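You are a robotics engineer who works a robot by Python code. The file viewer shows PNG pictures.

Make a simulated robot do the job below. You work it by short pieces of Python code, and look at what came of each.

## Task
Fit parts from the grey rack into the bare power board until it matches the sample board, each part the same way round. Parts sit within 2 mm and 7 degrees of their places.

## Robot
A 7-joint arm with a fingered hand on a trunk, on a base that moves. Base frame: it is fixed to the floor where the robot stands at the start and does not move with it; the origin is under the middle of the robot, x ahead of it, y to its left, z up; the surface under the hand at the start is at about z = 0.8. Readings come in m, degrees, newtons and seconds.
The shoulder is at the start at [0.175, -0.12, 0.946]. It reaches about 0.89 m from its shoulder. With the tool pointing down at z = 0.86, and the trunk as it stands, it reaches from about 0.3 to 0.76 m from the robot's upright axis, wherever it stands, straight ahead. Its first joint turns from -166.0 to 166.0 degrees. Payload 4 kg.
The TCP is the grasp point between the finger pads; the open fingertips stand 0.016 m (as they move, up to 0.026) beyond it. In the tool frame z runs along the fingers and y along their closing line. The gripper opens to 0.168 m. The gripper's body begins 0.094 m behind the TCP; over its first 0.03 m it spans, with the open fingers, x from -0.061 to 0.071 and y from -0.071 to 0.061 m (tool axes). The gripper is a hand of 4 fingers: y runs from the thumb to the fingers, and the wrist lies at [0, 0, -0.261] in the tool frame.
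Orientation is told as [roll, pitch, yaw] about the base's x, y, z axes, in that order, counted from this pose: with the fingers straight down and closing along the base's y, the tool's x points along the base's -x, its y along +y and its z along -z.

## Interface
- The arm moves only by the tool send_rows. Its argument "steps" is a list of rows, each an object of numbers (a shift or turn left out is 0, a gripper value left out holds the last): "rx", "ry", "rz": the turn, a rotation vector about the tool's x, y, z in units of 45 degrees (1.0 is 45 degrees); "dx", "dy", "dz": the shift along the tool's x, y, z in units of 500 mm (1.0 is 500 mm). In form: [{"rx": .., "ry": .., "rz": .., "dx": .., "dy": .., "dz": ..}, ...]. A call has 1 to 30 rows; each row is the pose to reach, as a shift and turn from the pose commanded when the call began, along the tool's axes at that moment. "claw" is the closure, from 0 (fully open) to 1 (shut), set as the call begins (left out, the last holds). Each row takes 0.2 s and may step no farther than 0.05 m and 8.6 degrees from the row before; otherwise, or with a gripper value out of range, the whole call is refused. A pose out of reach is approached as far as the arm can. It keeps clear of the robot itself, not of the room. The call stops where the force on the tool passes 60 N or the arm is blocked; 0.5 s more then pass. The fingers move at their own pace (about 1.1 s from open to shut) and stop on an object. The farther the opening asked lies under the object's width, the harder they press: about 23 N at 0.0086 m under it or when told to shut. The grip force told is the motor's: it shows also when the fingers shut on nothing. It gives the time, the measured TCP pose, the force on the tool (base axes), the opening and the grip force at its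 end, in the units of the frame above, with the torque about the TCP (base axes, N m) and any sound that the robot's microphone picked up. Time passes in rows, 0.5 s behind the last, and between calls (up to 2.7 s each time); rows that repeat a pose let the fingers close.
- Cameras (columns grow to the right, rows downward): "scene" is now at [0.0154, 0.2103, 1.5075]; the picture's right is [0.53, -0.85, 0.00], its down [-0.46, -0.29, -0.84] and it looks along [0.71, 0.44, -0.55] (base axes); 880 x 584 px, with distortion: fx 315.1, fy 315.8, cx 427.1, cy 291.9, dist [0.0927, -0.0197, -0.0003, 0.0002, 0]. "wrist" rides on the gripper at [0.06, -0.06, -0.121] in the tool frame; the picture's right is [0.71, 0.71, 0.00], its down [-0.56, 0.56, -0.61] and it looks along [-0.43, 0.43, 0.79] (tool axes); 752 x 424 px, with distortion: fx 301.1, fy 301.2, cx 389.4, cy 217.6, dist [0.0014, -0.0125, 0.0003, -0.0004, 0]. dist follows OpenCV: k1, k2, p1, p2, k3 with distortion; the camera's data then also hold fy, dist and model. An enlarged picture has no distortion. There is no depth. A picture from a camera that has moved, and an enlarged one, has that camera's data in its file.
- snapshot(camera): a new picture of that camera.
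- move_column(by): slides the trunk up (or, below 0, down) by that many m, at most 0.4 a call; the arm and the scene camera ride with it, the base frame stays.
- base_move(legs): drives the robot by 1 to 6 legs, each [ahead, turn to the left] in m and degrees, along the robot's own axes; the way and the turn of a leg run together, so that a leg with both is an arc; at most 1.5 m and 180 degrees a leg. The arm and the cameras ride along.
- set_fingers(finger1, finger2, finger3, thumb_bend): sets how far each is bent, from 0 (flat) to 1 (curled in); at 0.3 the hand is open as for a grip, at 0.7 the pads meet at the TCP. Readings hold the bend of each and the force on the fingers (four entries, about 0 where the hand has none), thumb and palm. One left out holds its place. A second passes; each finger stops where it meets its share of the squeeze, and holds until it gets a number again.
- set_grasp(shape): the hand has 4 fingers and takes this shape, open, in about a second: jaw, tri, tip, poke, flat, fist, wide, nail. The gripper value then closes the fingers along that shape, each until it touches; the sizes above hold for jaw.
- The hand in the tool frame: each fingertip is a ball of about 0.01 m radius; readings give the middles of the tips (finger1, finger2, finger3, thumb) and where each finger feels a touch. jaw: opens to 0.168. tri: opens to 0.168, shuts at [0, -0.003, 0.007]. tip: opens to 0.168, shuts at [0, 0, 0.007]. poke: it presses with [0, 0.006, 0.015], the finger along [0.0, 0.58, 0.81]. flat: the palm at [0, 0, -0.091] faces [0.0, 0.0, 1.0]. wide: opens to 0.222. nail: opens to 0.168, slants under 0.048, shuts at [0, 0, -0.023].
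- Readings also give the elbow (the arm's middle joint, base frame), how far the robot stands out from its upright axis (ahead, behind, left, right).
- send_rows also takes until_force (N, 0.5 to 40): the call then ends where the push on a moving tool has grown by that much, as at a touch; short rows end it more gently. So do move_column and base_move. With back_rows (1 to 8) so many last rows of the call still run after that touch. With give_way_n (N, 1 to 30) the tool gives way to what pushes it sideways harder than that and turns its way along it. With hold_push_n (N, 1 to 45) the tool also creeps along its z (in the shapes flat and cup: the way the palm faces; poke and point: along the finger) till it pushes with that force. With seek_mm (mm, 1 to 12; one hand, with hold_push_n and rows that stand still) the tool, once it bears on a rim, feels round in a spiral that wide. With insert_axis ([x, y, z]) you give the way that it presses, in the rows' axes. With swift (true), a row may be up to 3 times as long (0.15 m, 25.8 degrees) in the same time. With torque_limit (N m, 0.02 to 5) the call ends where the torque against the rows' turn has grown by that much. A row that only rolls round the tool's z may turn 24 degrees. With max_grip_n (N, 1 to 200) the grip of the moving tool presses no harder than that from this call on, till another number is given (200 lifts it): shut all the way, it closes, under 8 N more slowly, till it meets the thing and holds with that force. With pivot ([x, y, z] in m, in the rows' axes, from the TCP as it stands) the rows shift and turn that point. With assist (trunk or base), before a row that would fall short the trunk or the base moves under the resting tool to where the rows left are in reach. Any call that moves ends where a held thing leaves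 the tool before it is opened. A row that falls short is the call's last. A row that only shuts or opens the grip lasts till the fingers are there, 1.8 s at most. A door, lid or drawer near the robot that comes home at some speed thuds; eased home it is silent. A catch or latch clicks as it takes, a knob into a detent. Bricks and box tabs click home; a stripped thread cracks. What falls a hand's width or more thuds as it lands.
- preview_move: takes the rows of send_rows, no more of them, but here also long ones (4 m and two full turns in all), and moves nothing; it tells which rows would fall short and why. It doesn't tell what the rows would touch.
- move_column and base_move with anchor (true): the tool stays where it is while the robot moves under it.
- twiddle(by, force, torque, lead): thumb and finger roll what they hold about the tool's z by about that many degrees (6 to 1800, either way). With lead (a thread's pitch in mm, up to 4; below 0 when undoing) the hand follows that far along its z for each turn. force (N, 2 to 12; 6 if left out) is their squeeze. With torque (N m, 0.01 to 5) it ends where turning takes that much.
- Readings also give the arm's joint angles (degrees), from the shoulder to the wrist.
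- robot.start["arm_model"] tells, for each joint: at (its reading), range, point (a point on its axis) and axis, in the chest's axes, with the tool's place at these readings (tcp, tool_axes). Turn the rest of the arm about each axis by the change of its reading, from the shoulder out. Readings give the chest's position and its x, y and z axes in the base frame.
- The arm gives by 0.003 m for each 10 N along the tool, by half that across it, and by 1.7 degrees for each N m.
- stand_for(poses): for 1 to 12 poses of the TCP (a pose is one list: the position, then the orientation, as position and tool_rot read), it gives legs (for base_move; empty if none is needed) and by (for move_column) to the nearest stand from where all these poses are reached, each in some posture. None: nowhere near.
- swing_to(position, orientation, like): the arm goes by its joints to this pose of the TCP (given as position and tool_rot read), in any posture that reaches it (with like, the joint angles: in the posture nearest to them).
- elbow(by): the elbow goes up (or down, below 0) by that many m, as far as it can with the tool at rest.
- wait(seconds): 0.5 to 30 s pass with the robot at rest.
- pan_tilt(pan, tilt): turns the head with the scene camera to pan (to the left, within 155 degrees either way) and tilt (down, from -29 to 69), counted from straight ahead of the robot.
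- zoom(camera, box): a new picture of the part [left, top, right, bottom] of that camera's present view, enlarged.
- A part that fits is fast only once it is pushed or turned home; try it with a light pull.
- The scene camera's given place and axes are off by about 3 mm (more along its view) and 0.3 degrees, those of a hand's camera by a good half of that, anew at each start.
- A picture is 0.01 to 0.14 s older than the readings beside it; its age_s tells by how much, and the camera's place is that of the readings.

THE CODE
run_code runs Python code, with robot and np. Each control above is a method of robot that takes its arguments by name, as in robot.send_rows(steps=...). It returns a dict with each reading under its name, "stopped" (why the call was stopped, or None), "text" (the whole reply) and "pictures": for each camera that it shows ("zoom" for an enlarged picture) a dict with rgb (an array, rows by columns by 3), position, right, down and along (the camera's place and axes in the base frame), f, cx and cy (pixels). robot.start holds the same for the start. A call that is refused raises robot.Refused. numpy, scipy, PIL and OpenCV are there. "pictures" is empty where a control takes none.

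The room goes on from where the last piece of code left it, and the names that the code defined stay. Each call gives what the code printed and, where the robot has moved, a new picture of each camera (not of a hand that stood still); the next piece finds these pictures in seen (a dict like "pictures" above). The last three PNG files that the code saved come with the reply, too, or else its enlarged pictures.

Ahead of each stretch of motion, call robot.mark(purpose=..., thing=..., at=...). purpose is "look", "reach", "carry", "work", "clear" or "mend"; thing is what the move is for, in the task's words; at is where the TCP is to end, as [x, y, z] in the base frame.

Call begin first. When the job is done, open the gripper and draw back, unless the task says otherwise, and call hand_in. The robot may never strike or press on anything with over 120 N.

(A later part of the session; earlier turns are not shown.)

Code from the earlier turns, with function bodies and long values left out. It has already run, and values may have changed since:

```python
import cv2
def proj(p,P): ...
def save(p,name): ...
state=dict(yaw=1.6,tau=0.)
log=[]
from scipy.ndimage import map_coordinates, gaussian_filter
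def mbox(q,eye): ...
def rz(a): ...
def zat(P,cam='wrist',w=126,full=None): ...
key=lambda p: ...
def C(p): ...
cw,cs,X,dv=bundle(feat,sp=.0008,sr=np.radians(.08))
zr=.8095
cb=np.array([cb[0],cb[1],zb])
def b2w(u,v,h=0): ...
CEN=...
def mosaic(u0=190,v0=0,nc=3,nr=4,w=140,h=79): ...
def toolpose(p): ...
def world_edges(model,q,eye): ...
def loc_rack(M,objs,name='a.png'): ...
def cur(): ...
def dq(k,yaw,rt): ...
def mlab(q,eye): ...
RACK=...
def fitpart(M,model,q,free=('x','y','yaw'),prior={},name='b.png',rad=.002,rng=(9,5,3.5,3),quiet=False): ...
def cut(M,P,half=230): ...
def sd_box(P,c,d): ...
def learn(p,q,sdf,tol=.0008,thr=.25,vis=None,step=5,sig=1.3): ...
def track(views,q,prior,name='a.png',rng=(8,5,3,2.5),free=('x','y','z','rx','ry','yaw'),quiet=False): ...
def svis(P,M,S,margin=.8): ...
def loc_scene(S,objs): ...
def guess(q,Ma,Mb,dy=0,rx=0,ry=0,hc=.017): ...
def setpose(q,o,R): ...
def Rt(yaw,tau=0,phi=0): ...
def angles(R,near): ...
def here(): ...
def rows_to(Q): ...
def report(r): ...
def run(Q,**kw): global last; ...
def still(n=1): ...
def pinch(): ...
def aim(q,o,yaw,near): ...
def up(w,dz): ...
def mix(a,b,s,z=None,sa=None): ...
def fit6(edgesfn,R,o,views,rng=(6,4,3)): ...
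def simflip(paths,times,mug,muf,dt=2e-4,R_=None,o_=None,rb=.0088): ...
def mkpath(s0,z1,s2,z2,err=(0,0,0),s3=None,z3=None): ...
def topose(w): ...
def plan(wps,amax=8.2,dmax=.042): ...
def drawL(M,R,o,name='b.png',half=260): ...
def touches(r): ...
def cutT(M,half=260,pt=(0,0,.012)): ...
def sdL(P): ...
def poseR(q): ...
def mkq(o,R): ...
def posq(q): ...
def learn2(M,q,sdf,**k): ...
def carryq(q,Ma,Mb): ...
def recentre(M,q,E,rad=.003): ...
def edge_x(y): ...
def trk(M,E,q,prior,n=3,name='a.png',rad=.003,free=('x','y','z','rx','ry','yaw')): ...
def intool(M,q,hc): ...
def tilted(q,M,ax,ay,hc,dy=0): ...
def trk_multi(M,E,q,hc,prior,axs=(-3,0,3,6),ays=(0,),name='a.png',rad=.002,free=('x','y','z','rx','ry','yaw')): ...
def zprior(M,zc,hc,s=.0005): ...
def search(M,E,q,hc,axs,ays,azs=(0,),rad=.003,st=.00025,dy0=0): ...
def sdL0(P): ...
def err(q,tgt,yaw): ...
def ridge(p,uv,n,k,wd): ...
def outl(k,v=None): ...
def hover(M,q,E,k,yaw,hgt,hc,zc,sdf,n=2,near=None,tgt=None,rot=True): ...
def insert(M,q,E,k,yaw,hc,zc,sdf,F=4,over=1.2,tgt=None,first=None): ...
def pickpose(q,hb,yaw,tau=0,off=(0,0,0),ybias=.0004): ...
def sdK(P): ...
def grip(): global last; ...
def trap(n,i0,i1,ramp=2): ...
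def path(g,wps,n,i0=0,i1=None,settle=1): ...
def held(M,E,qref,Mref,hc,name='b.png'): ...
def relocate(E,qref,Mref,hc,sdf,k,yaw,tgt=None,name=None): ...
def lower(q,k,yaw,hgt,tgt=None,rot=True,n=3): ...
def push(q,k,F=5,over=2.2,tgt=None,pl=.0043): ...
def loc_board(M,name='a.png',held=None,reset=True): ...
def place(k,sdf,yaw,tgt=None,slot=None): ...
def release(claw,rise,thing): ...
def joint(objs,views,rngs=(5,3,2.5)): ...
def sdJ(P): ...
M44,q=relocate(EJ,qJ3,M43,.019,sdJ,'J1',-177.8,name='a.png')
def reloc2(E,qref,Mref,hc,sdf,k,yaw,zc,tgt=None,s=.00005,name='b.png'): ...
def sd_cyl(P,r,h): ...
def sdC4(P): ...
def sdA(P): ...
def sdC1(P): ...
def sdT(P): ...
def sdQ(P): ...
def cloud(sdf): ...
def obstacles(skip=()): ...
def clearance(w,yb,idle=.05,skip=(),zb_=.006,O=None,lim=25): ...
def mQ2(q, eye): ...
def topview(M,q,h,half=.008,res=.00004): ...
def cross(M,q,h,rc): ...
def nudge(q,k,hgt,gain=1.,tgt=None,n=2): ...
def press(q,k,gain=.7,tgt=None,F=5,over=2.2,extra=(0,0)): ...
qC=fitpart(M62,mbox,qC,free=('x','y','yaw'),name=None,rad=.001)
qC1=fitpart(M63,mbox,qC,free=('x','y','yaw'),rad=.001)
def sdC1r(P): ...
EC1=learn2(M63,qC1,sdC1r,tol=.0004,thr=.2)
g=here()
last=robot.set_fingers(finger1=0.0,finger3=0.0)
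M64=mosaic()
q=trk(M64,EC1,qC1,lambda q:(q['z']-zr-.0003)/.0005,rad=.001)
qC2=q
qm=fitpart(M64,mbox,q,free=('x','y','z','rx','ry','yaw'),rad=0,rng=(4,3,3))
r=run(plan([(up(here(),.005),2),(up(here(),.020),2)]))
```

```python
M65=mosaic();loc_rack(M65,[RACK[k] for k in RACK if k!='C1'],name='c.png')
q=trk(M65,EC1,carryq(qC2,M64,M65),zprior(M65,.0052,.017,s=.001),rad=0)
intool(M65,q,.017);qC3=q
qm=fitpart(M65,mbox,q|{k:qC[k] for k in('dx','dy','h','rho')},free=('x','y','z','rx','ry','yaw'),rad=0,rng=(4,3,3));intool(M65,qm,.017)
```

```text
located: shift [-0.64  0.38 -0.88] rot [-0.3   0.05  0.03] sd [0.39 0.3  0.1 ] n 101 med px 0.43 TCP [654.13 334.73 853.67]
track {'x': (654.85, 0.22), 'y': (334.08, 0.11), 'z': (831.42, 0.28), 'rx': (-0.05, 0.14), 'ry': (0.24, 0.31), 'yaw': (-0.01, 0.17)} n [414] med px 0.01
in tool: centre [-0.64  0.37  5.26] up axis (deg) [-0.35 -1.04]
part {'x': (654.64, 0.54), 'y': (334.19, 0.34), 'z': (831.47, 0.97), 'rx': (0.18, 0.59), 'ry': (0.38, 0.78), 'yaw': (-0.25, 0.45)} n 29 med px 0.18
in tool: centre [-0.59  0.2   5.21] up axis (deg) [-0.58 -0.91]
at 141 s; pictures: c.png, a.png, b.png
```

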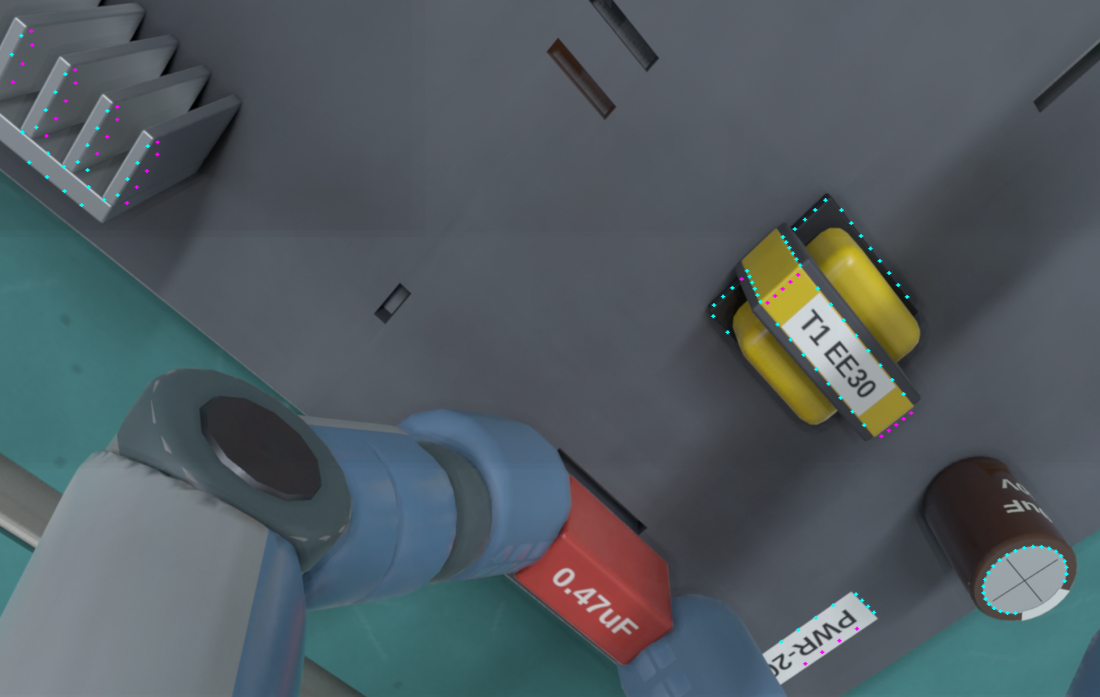

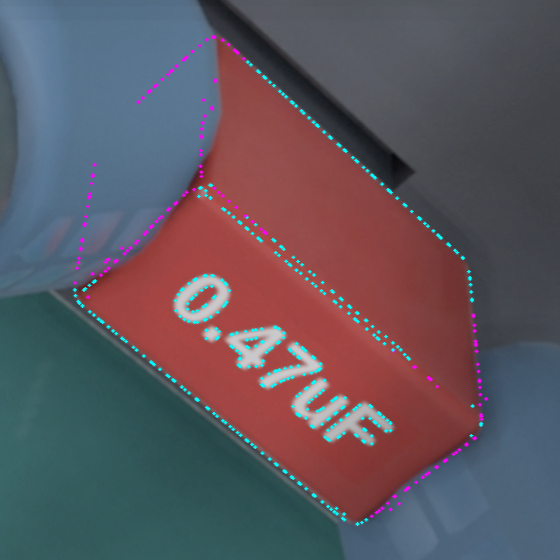

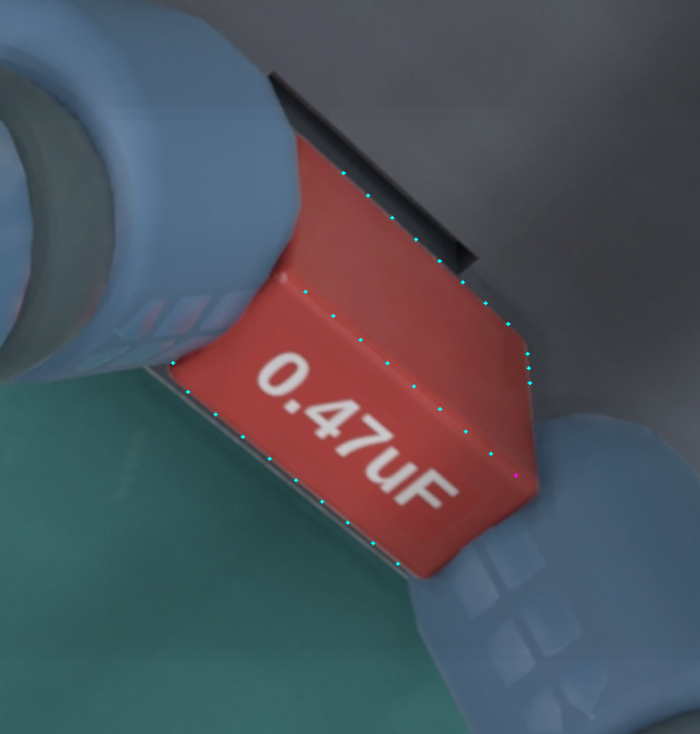

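```python
o_,R_=toolpose(M65);rel=((posq(qC3)-o_)@R_,R_.T@poseR(qC3))
def fromrel(M,rel):
    o,R=toolpose(M);return mkq(o+R@rel[0],R@rel[1])
def torel(M,q):
    o,R=toolpose(M);return ((posq(q)-o)@R,R.T@poseR(q))
loc_rack(M65,[RACK[k] for k in ('A','lab')]+[RACK['T1']],name=None)
dv[key(M65)]=np.zeros(6);state['p']=toolpose(M65)[0];print(state['p'])
qC3=fromrel(M65,rel)
g=aim(qC3,b2w(*CEN['C1'],9),-87.8,-177.8);print(g*[1e3,1e3,1e3,1,1,1])
Q=path(g,[(3,.08,.890),(8,.55,.900),(13,.985,.886)],16,i0=0,i1=14,settle=2)
print([min(clearance(w,20,.15,skip=('C1',)).items(),key=lambda t:t[1],default=99) for w in Q])
print(robot.preview_move(steps=rows_to(Q))['text'][:300])
```

```text
located: shift [-0. -0.  0.] rot [0. 0. 0.] sd [0.21 0.2  0.48] n 87 med px 1.2 TCP [654.22 334.68 854.1 ]
[0.6542 0.3347 0.8541]
[ 596.6905  697.4125  862.1579 -177.5476   -0.1577    0.8557]
rows 18 step mm 41.3 deg 7.5
[99, 99, 99, 99, 99, 99, 99, 99, 99, 99, 99, 99, 99, 99, ('board pinch', 16.1), ('board pinch', 11.0), ('board pinch', 11.0), ('board pinch', 11.0)]
every row is in reach
fingertips at the last pose, as now bent (base frame): [[0.72, 0.702, 0.869], [0.602, 0.677, 0.854], [0.475, 0.692, 0.876], [0.6, 0.716, 0.855]]
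at 141 s; pictures: scene, wrist
```

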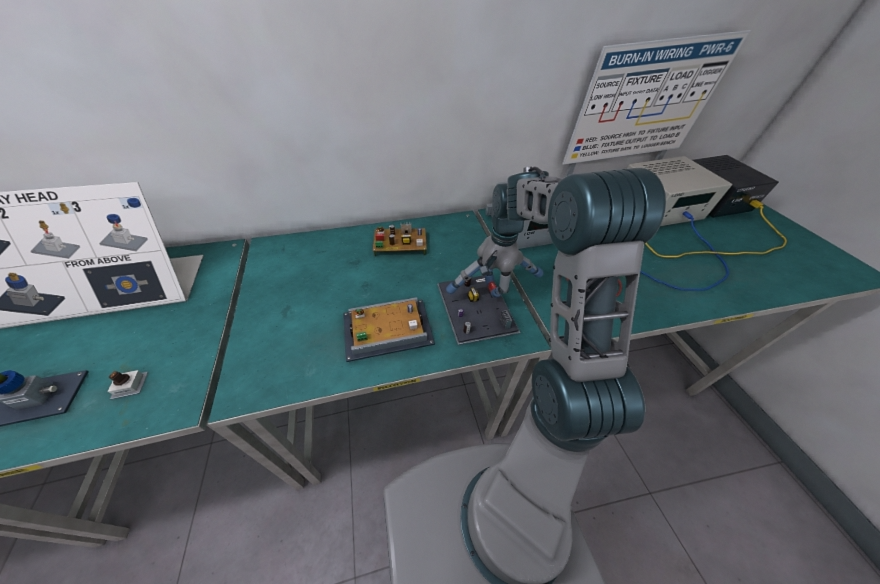

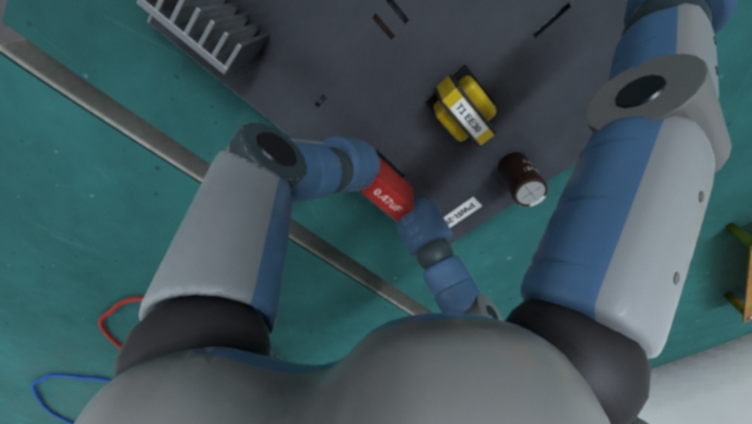

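```python
g[:3]+=[-.0037,-.0003,.0010]
Q=path(g,[(3,.08,.890),(8,.55,.900),(13,.985,.886)],16,i0=0,i1=14,settle=2)
r=run(Q)
```

```text
rows 18 step mm 41.3 deg 7.5
aim [593.  697.1 863.2] [-177.5   -0.2    0.9]
t 144.4 stop: None pos [0.5959, 0.6969, 0.8608] [-1.0, -0.1, -177.5] F [1.0, -0.6, 0.7] T [-0.01, 0.01, 0.01] gap 0.1067 grip 13.4
  bend [0.09, 0.65, 0.0, 0.65] tips [0.0, 0.0192, 0.0059] [0.0003, -0.0194, 0.0058] ff [0.1, 13.1, 0.0, 0.0, 13.1, 0.0] ['mean force: [0.29, 0.23, -0.12]', 'touch: [-, [-0.0001, 0.0128, 0.0062], -, [-0.0009, -0.0129, 0.0058]]']
at 144 s; pictures: scene, wrist
```

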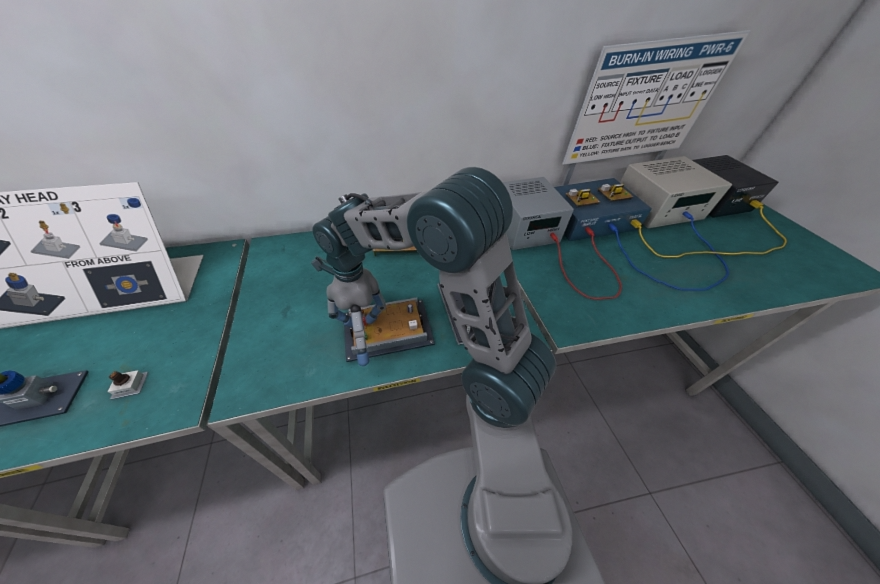

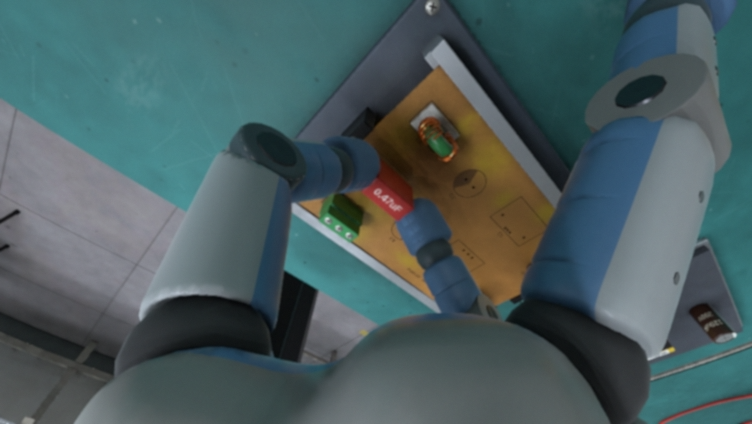

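```python
M66,q=relocate(EC1,qC3,M65,.017,sdC1,'C1',-87.8,name='a.png')
save(zat(b2w(*CEN['C1'],8),cam='scene',w=50),'c.png')
```

```text
board: rot [-0.02  0.16 -0.11] sd at part [0.05 0.08 0.13] holes 7 / 7 lines 80 / 82 med px 0.24 TCP [598.54 695.47 861.57] [-177.36   -0.21    0.93]
track {'x': (598.01, 0.02), 'y': (695.11, 0.02)} n [365] med px 0.13
  moved in hand [ 0.07 -0.01  0.  ]
pin centre minus target mm [ 1.99 -2.01  4.11] yaw err 0.35 lean [-0.14  0.11]
  body over board 8.41
at 144 s; pictures: a.png, b.png, c.png
```

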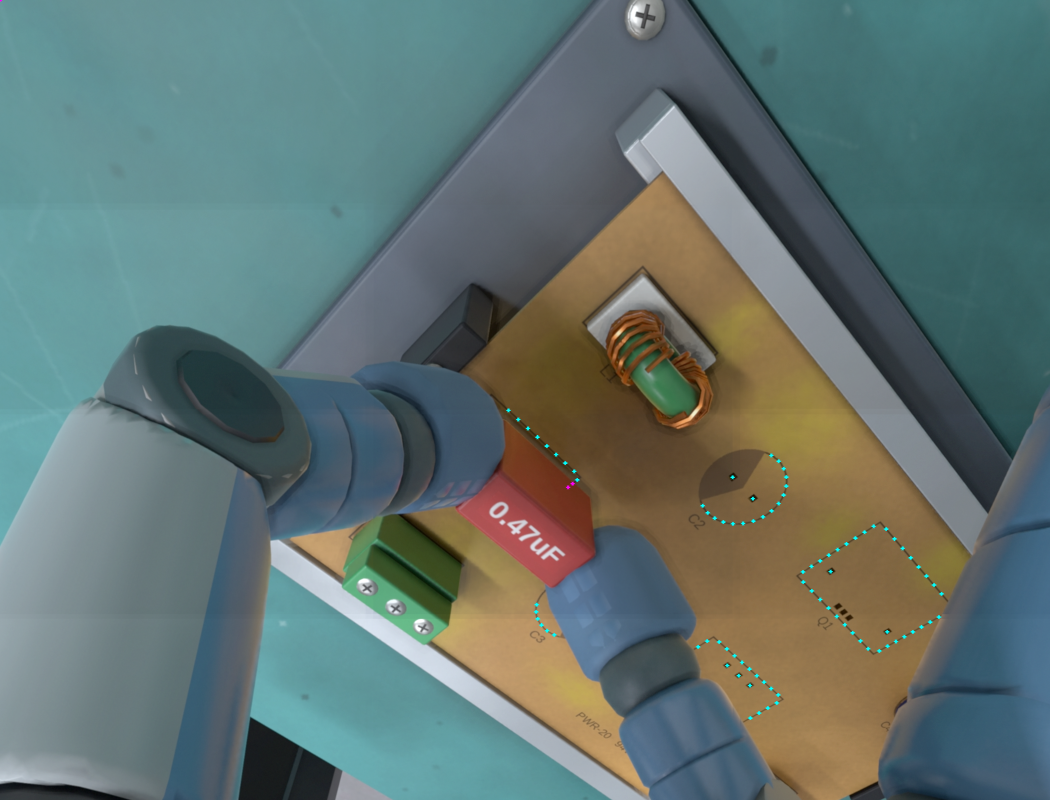

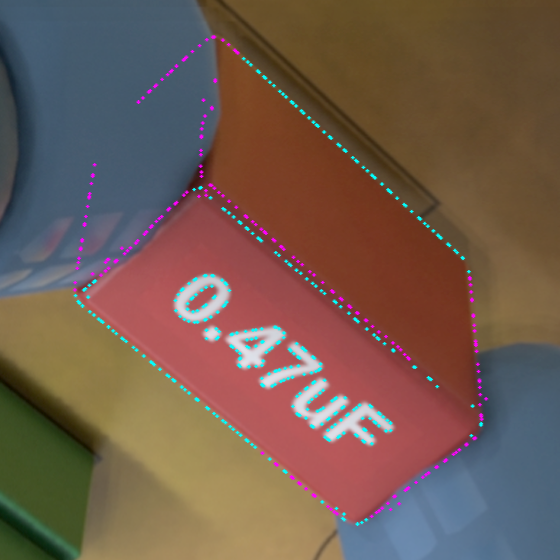

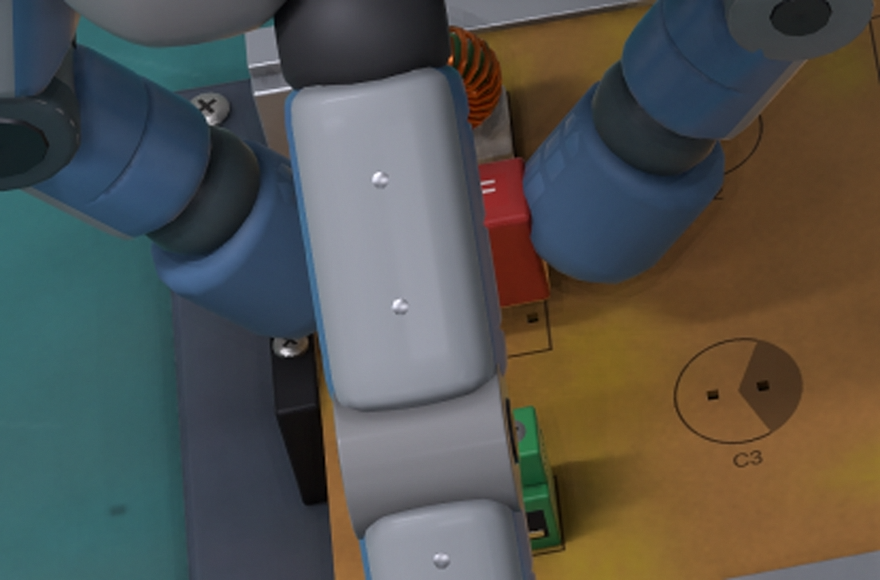

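```python
z=zat(b2w(*CEN['C1'],8),cam='scene',w=50)
def tri2(obs):
    A=np.zeros((3,3));b=np.zeros(3)
    for p,u,v in obs:
        d=np.array(p['right'])*(u-p['cx'])/p['f']+np.array(p['down'])*(v-p['cy'])/p['f']+np.array(p['along']);d/=np.linalg.norm(d);Pm=np.eye(3)-np.outer(d,d);A+=Pm;b+=Pm@p['position']
    return np.linalg.solve(A,b)
P=tri2([(C(z),290,346),(C(M44),716*2,489*2)]);print(P*1e3,rz(-2.2)@(P-cb)*1e3,cb)
```

```text
[596.2732 721.858  833.1693] [ 3.6919 86.2164  2.2693] [0.5959 0.6356 0.8309]
at 144 s; pictures: 1132_zoom.png
```

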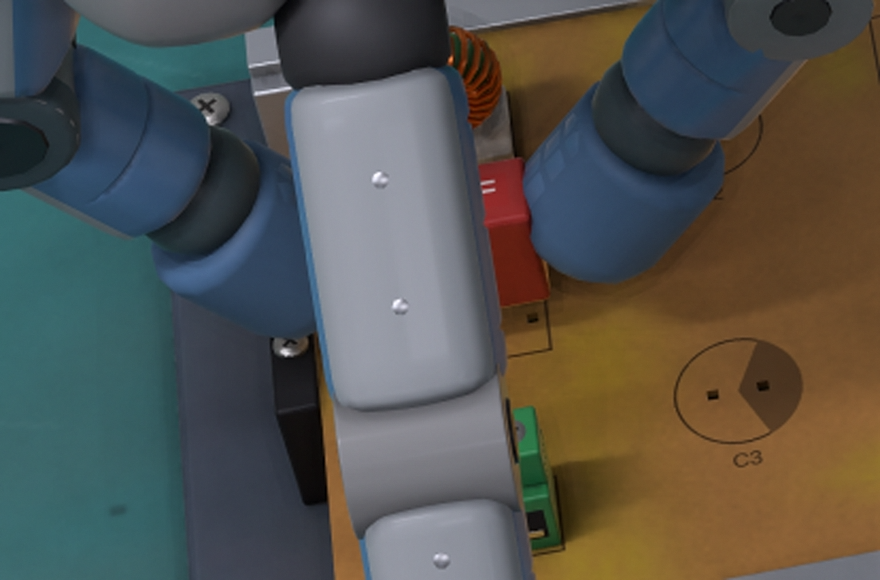

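```python
g=aim(q,b2w(*CEN['C1'],5.6),-87.8,state['a'][0]);e=g[:2]-state['p'][:2];g[:2]+=.0004*e/np.linalg.norm(e)
r=run(np.vstack([plan([(g,3)]),[g]]))
```

```text
rows 3 max step mm 2.0 deg 0.2
aim [596.3 697.7 858.8] [-177.9   -0.3    1. ]
t 145.5 stop: None pos [0.5939, 0.6972, 0.8593] [-1.0, -0.2, -177.8] F [-0.7, -1.0, 1.2] T [-0.01, 0.01, -0.02] gap 0.1067 grip 12.6
  bend [0.09, 0.65, 0.0, 0.65] tips [0.0, 0.0192, 0.0059] [0.0003, -0.0194, 0.0058] ff [0.0, 13.1, 0.0, 0.0, 13.1, 0.1] ['touch: [-, [0.0004, 0.0126, 0.0053], -, [0.0002, -0.013, 0.0059]]']
at 145 s; pictures: scene, wrist
```

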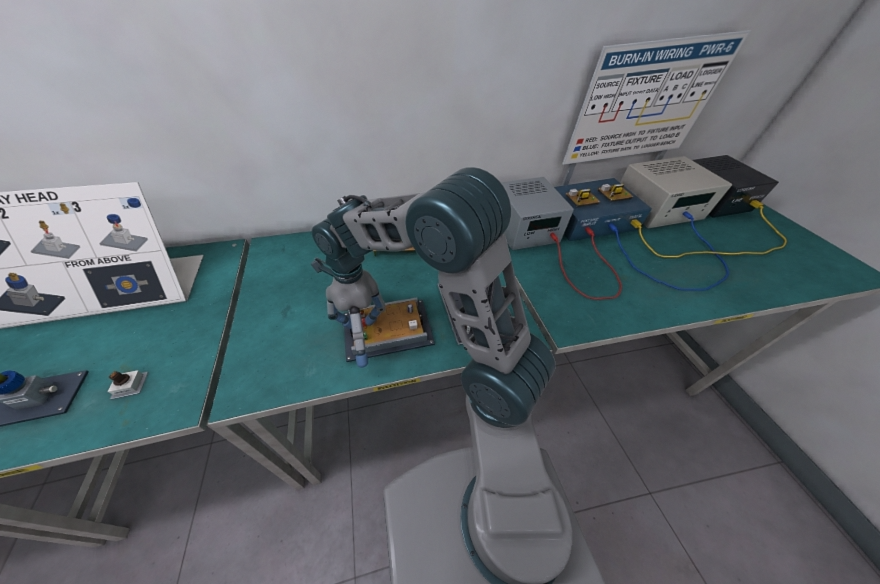

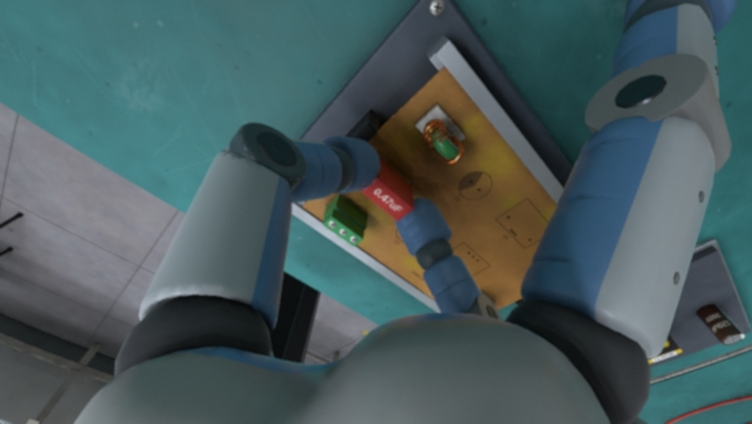

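```python
M67,q=relocate(EC1,qC3,M65,.017,sdC1,'C1',-87.8,name=None)
```

```text
board: rot [-0.04  0.13 -0.13] sd at part [0.05 0.09 0.13] holes 7 / 7 lines 77 / 78 med px 0.24 TCP [596.86 697.38 858.85] [-177.85   -0.22    0.93]
track {'x': (596.33, 0.02), 'y': (697.02, 0.02)} n [382] med px 0.1
  moved in hand [ 0.07 -0.01  0.  ]
pin centre minus target mm [ 0.31 -0.1   1.4 ] yaw err -0.14 lean [-0.14  0.11]
  body over board 5.7
at 145 s; pictures: b.png
```

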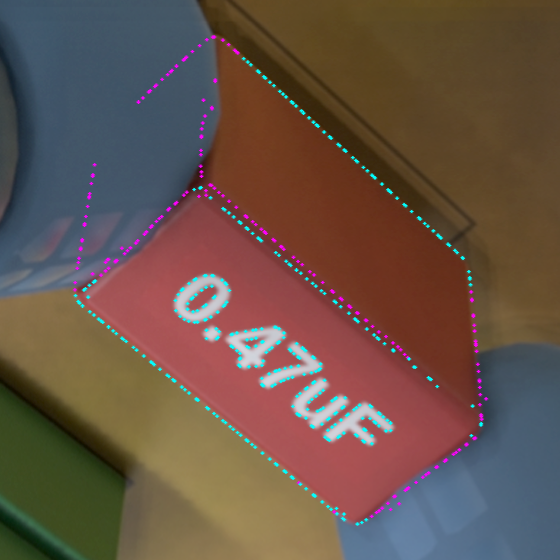

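```python
r=press(q,'C1',gain=.4,F=4.5)
```

```text
aim [596.7 697.4 851. ] [-177.9   -0.3    1. ]
t 147.2 stop: stopped in row 6: the force on the tool changed by as much as was asked; the commanded pose now lies on the row's line, as far along as the tool got pos [0.5949, 0.6999, 0.856] [-1.0, -0.2, -177.8] F [0.3, -0.8, 0.8] T [0.06, 0.01, 0.0] gap 0.1067 grip 14.5
  bend [0.09, 0.65, 0.0, 0.65] tips [0.0, 0.0192, 0.0059] [0.0003, -0.0194, 0.0058] ff [0.0, 14.5, 0.1, 0.0, 14.4, 0.1] ['touch: [-, [-0.0002, 0.0137, 0.0068], -, [0.0, -0.0125, 0.006]]', "stopped in row 6: the force on the tool changed by as much as was asked; the commanded pose now lies on the row's line, as far along as the tool got"]
at 147 s; pictures: scene, wrist
```

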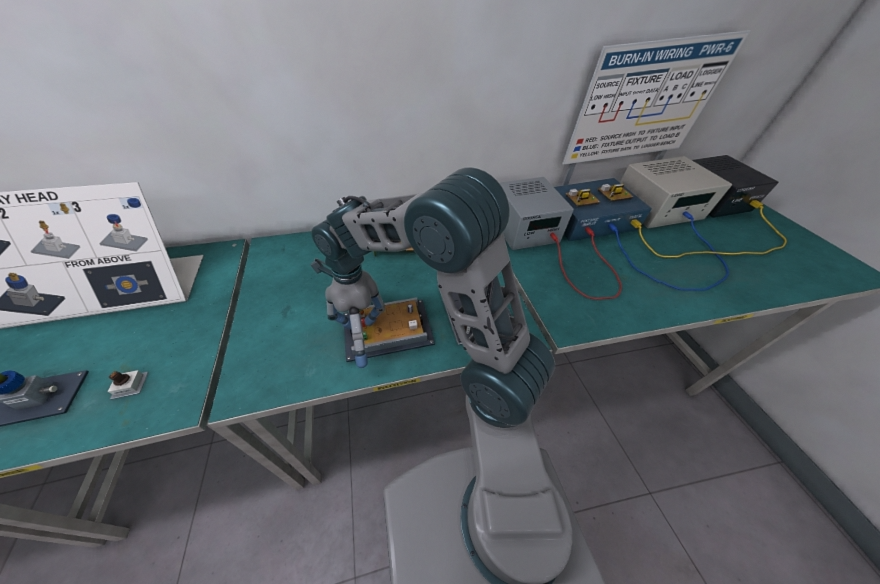

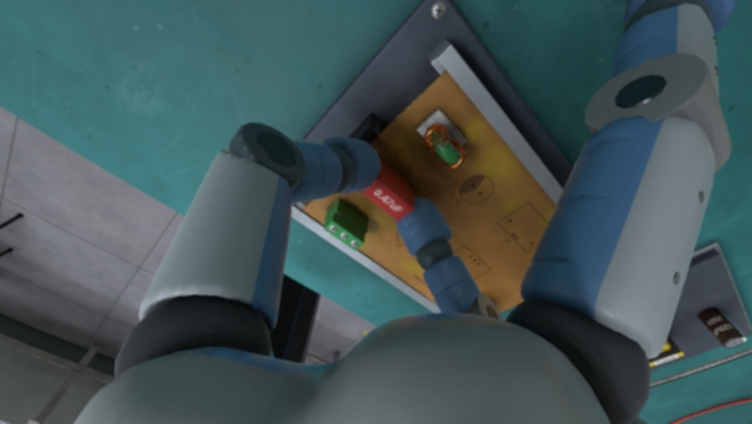

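```python
M68,q=reloc2(EC1,qC3,M65,.017,sdC1,'C1',-87.8,.0051,s=.0003)
save(zat(b2w(*CEN['C1'],8),cam='scene',w=50),'c.png')
```

```text
board: rot [-0.04  0.13 -0.1 ] sd at part [0.05 0.09 0.13] holes 7 / 7 lines 75 / 78 med px 0.23 TCP [597.23 698.65 856.7 ] [-177.88   -0.22    0.93]
track {'x': (596.65, 0.1), 'y': (698.24, 0.18), 'z': (834.65, 0.23), 'rx': (0.68, 0.3), 'ry': (0.12, 0.15), 'yaw': (-0.14, 0.19)} n [393] med px 0.02
in tool: centre [-0.59  0.63  5.04] up axis (deg) [-0.25 -0.36]
pin centre minus target mm [ 0.62  1.17 -0.55] yaw err -0.31 lean [-0.01 -0.57]
  body over board 3.75
at 147 s; pictures: b.png, c.png
```

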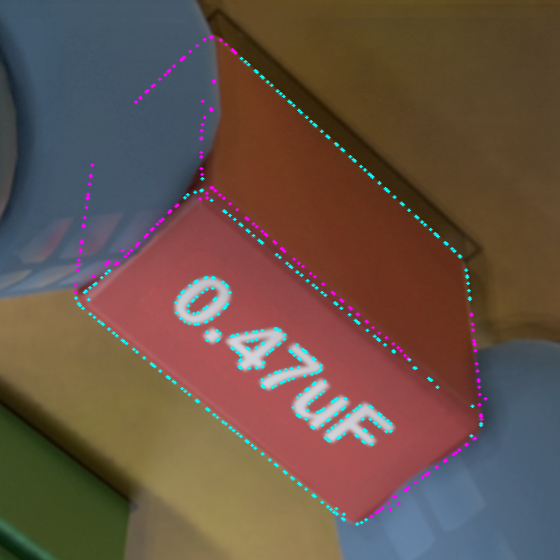

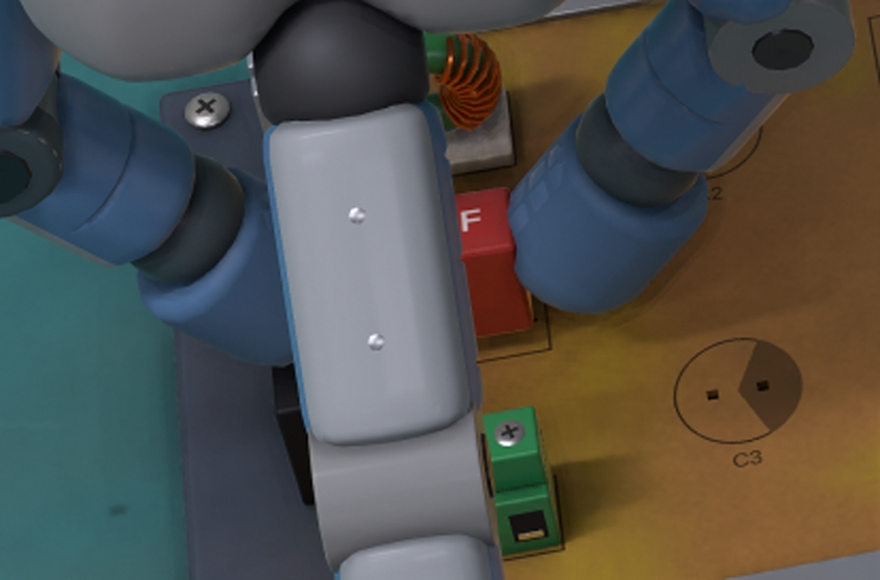

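```python
def scene_check(P0,parts,keys,w=30,name='a.png'):
    z=zat(P0,cam='scene',w=w);pc=dict(C(z));L=[outl(k) for k in keys];PL,TL=np.vstack([l[0] for l in L]),np.vstack([l[1] for l in L])
    H,Wd=z['rgb'].shape[:2];uv=proj(pc,PL);ok=(uv[:,0]>15)&(uv[:,1]>15)&(uv[:,0]<Wd-15)&(uv[:,1]<H-15);PL,TL=PL[ok],TL[ok]
    g=np.log(z['rgb'][...,0].astype(np.float32)+8);dl=cv2.GaussianBlur(g,(0,0),6)-cv2.GaussianBlur(g,(0,0),1.6);c=z['rgb'].astype(float);org=(c[...,0]>1.3*c[...,2])&(c[...,0]>c[...,1])&(c[...,1]>1.08*c[...,2]);dl=np.clip(dl,0,.15)*org
    uv=proj(pc,PL);best=max((map_coordinates(dl,(uv+[a,b]).T[::-1],order=1).sum(),a,b) for a in np.arange(-14,14,.5) for b in np.arange(-14,14,.5));print('scene shift px',best[1:])
    pc['cx']+=best[1];pc['cy']+=best[2];im=cv2.resize((255*(z['rgb']/255.)**.75).astype(np.uint8),None,fx=1.5,fy=1.5,interpolation=cv2.INTER_CUBIC)
    for pts,col in [(proj(pc,PL),(0,255,255))]+[(proj(pc,P),(0,255,0)) for P in parts]:
        for a in pts: cv2.circle(im,tuple(np.round(((a+.5)*1.5-.5)*16).astype(int).tolist()),18,col,-1,cv2.LINE_AA,4)
    save(im,name);return z,pc
qq=dict(q,**{k:qC[k] for k in('dx','dy','h','rho')});Pe,Te,we=world_edges(mbox,qq,C(seen['scene'])['position'])
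z,pcs=scene_check(b2w(-3,45,6),[Pe[we>0]],['C1','C3'],w=36)
for r_ in log[-4:]: print(r_['time'],r_['joint angles'],r_['elbow'],r_['chest position'],r_['position'])
```

```text
scene shift px (np.float64(-1.5), np.float64(2.0))
140.7 [48.7, -44.4, 22.5, 103.2, 0.3, 54.5, -5.3] [0.4028, 0.3465, 1.2479] [0.0962, 0.4724, 1.0233] [0.6562, 0.3353, 0.8515]
144.4 [10.4, -49.7, 18.0, 108.0, -1.5, 53.6, 129.6] [0.4083, 0.5247, 1.2585] [0.0963, 0.4725, 1.0236] [0.5959, 0.6969, 0.8608]
145.5 [10.2, -49.8, 18.2, 108.3, -1.4, 53.0, 130.4] [0.4088, 0.5244, 1.2593] [0.0963, 0.4725, 1.0236] [0.5939, 0.6972, 0.8593]
147.2 [10.0, -49.7, 18.5, 108.3, -1.5, 52.7, 130.5] [0.4081, 0.5281, 1.2595] [0.0962, 0.4724, 1.0236] [0.5949, 0.6999, 0.856]
at 147 s; pictures: a.png
```

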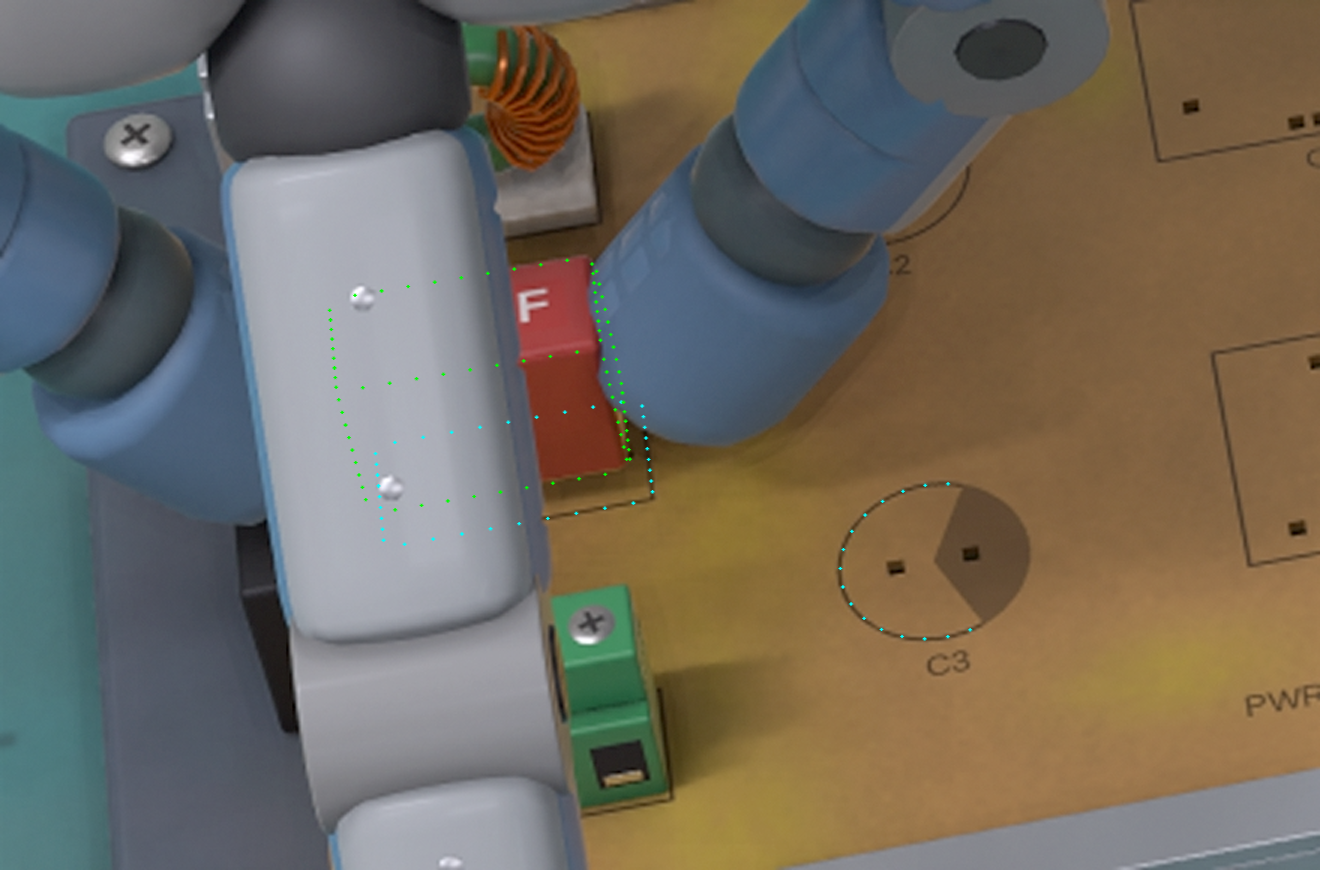

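```python
qC3=trk(M65,EC1,qC3,zprior(M65,.0049,.017,s=.00003),rad=0,name=None);intool(M65,qC3,.017)
h=here();g=h.copy();g[:3]+=[-.0007,-.00125,.0009]
r=run(np.array([up(h,.0012),g,g]))
```

```text
track {'x': (654.61, 0.1), 'y': (334.22, 0.03), 'z': (832.2, 0.03), 'rx': (-0.11, 0.11), 'ry': (0.19, 0.26), 'yaw': (-0.11, 0.16)} n [422] med px 0.02
in tool: centre [-0.47  0.2   4.9 ] up axis (deg) [-0.25 -0.85]
aim [596.5 697.4 857.6] [-177.9   -0.3    1. ]
t 148.2 stop: None pos [0.5937, 0.6984, 0.8571] [-1.0, -0.2, -177.8] F [-0.5, 0.0, 1.2] T [-0.02, 0.0, 0.02] gap 0.1067 grip 14.1
  bend [0.09, 0.65, 0.0, 0.65] tips [0.0, 0.0192, 0.0059] [0.0003, -0.0194, 0.0058] ff [0.0, 14.3, 0.0, 0.0, 14.3, 0.0] ['touch: [-, [-0.0006, 0.0142, 0.0063], -, [-0.0006, -0.0123, 0.0066]]']
at 148 s; pictures: scene, wrist
```

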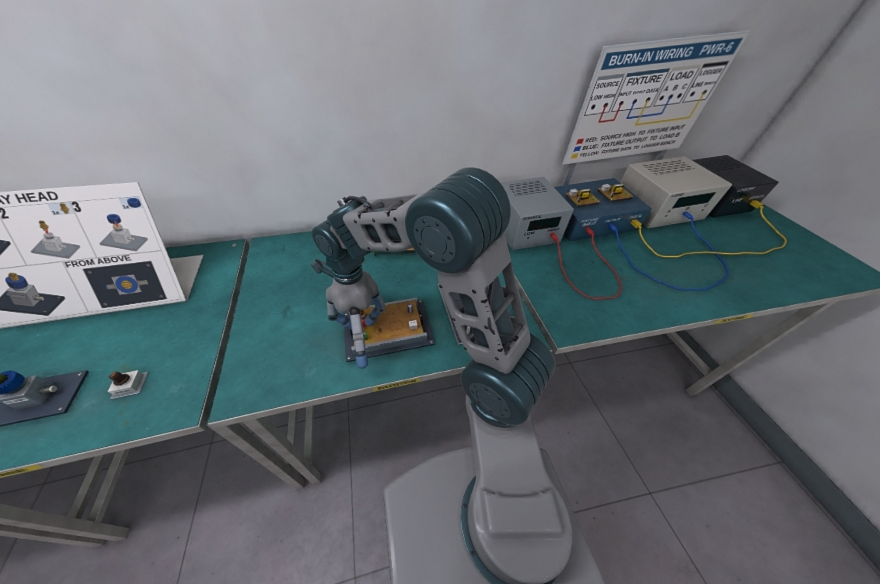

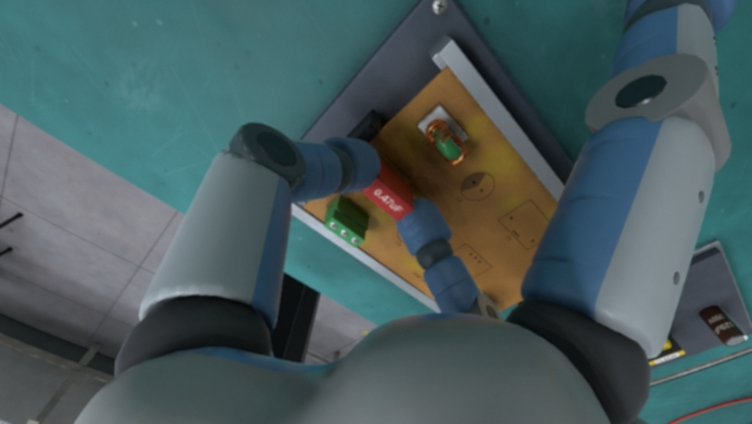

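```python
M69,q=reloc2(EC1,qC3,M65,.017,sdC1,'C1',-87.8,.0049)
```

```text
board: rot [-0.11  0.13 -0.03] sd at part [0.04 0.08 0.13] holes 7 / 7 lines 77 / 78 med px 0.24 TCP [595.9  697.56 857.25] [-177.85   -0.18    0.94]
track {'x': (595.48, 0.05), 'y': (697.28, 0.11), 'z': (835.34, 0.05), 'rx': (0.27, 0.28), 'ry': (-0.03, 0.14), 'yaw': (-0.04, 0.18)} n [387] med px 0.02
in tool: centre [-0.45  0.45  4.9 ] up axis (deg) [-0.29 -0.59]
pin centre minus target mm [-0.55  0.19  0.14] yaw err -0.29 lean [-0.1  -0.35]
  body over board 4.44
at 149 s; pictures: b.png
```

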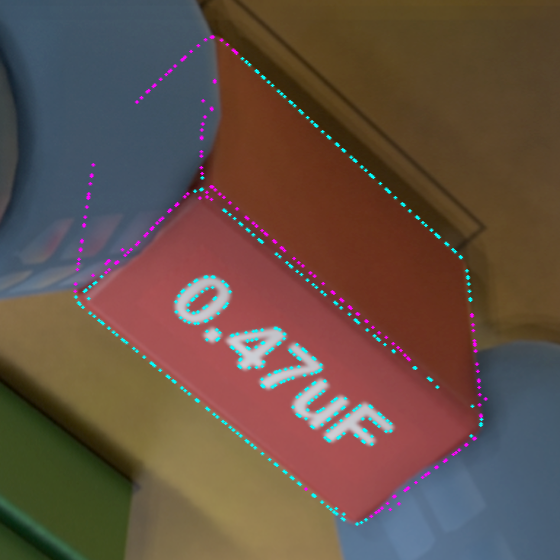

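```python
r=press(q,'C1',gain=.8,F=4.5,extra=(0,-.1))
```

```text
aim [596.3 697.3 850.6] [-177.9   -0.3    1. ]
t 150.2 stop: None pos [0.5948, 0.6992, 0.8518] [-1.0, -0.2, -177.8] F [-0.4, -0.2, 1.8] T [-0.01, 0.0, 0.01] gap 0.1067 grip 14.6
  bend [0.09, 0.65, 0.0, 0.65] tips [0.0, 0.0192, 0.0059] [0.0003, -0.0194, 0.0058] ff [0.0, 14.8, 0.1, 0.0, 14.7, 0.1] ['touch: [-, [0.0, 0.0135, 0.0065], -, [0.0009, -0.0118, 0.0058]]']
at 150 s; pictures: scene, wrist
```

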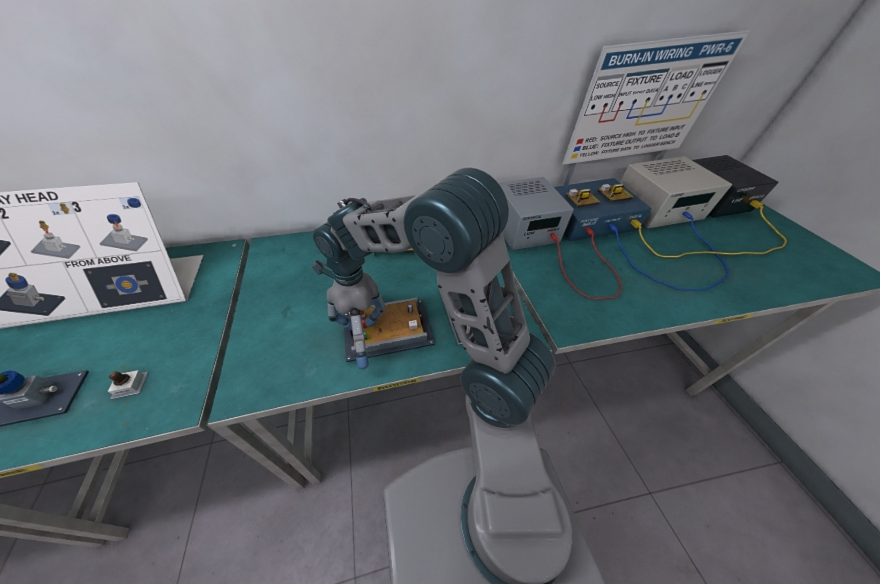

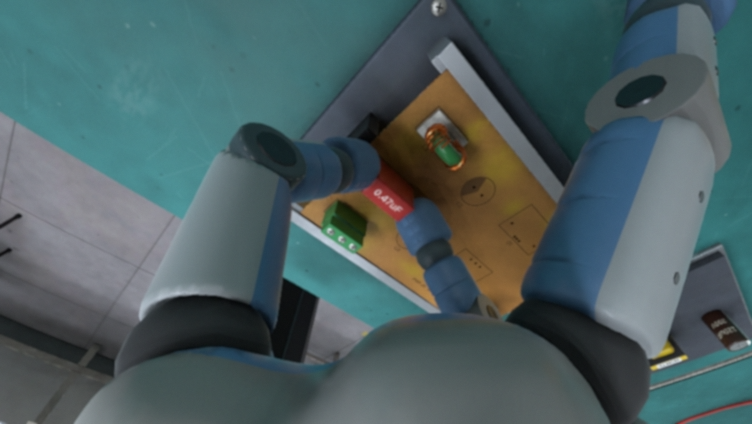

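```python
M70,q=reloc2(EC1,qC3,M65,.017,sdC1,'C1',-87.8,.0048,s=.0003)
qq=dict(q,**{k:qC[k] for k in('dx','dy','h','rho')});Pe,Te,we=world_edges(mbox,qq,C(seen['scene'])['position'])
z,pcs=scene_check(b2w(-3,45,6),[Pe[we>0]],['C1','C3'],w=36)
```

```text
board: rot [-0.01  0.08 -0.12] sd at part [0.05 0.09 0.12] holes 7 / 7 lines 71 / 72 med px 0.24 TCP [596.65 697.46 852.5 ] [-177.87   -0.17    0.84]
track {'x': (596.24, 0.09), 'y': (697.1, 0.18), 'z': (830.76, 0.22), 'rx': (-0.03, 0.3), 'ry': (-0.24, 0.14), 'yaw': (-0.1, 0.18)} n [396] med px 0.02
in tool: centre [-0.5   0.41  4.74] up axis (deg) [-0.49 -0.9 ]
pin centre minus target mm [ 0.24 -0.02 -4.44] yaw err -0.37 lean [-0.32  0.04]
  body over board -0.14
scene shift px (np.float64(-1.0), np.float64(2.0))
at 150 s; pictures: b.png, a.png
```

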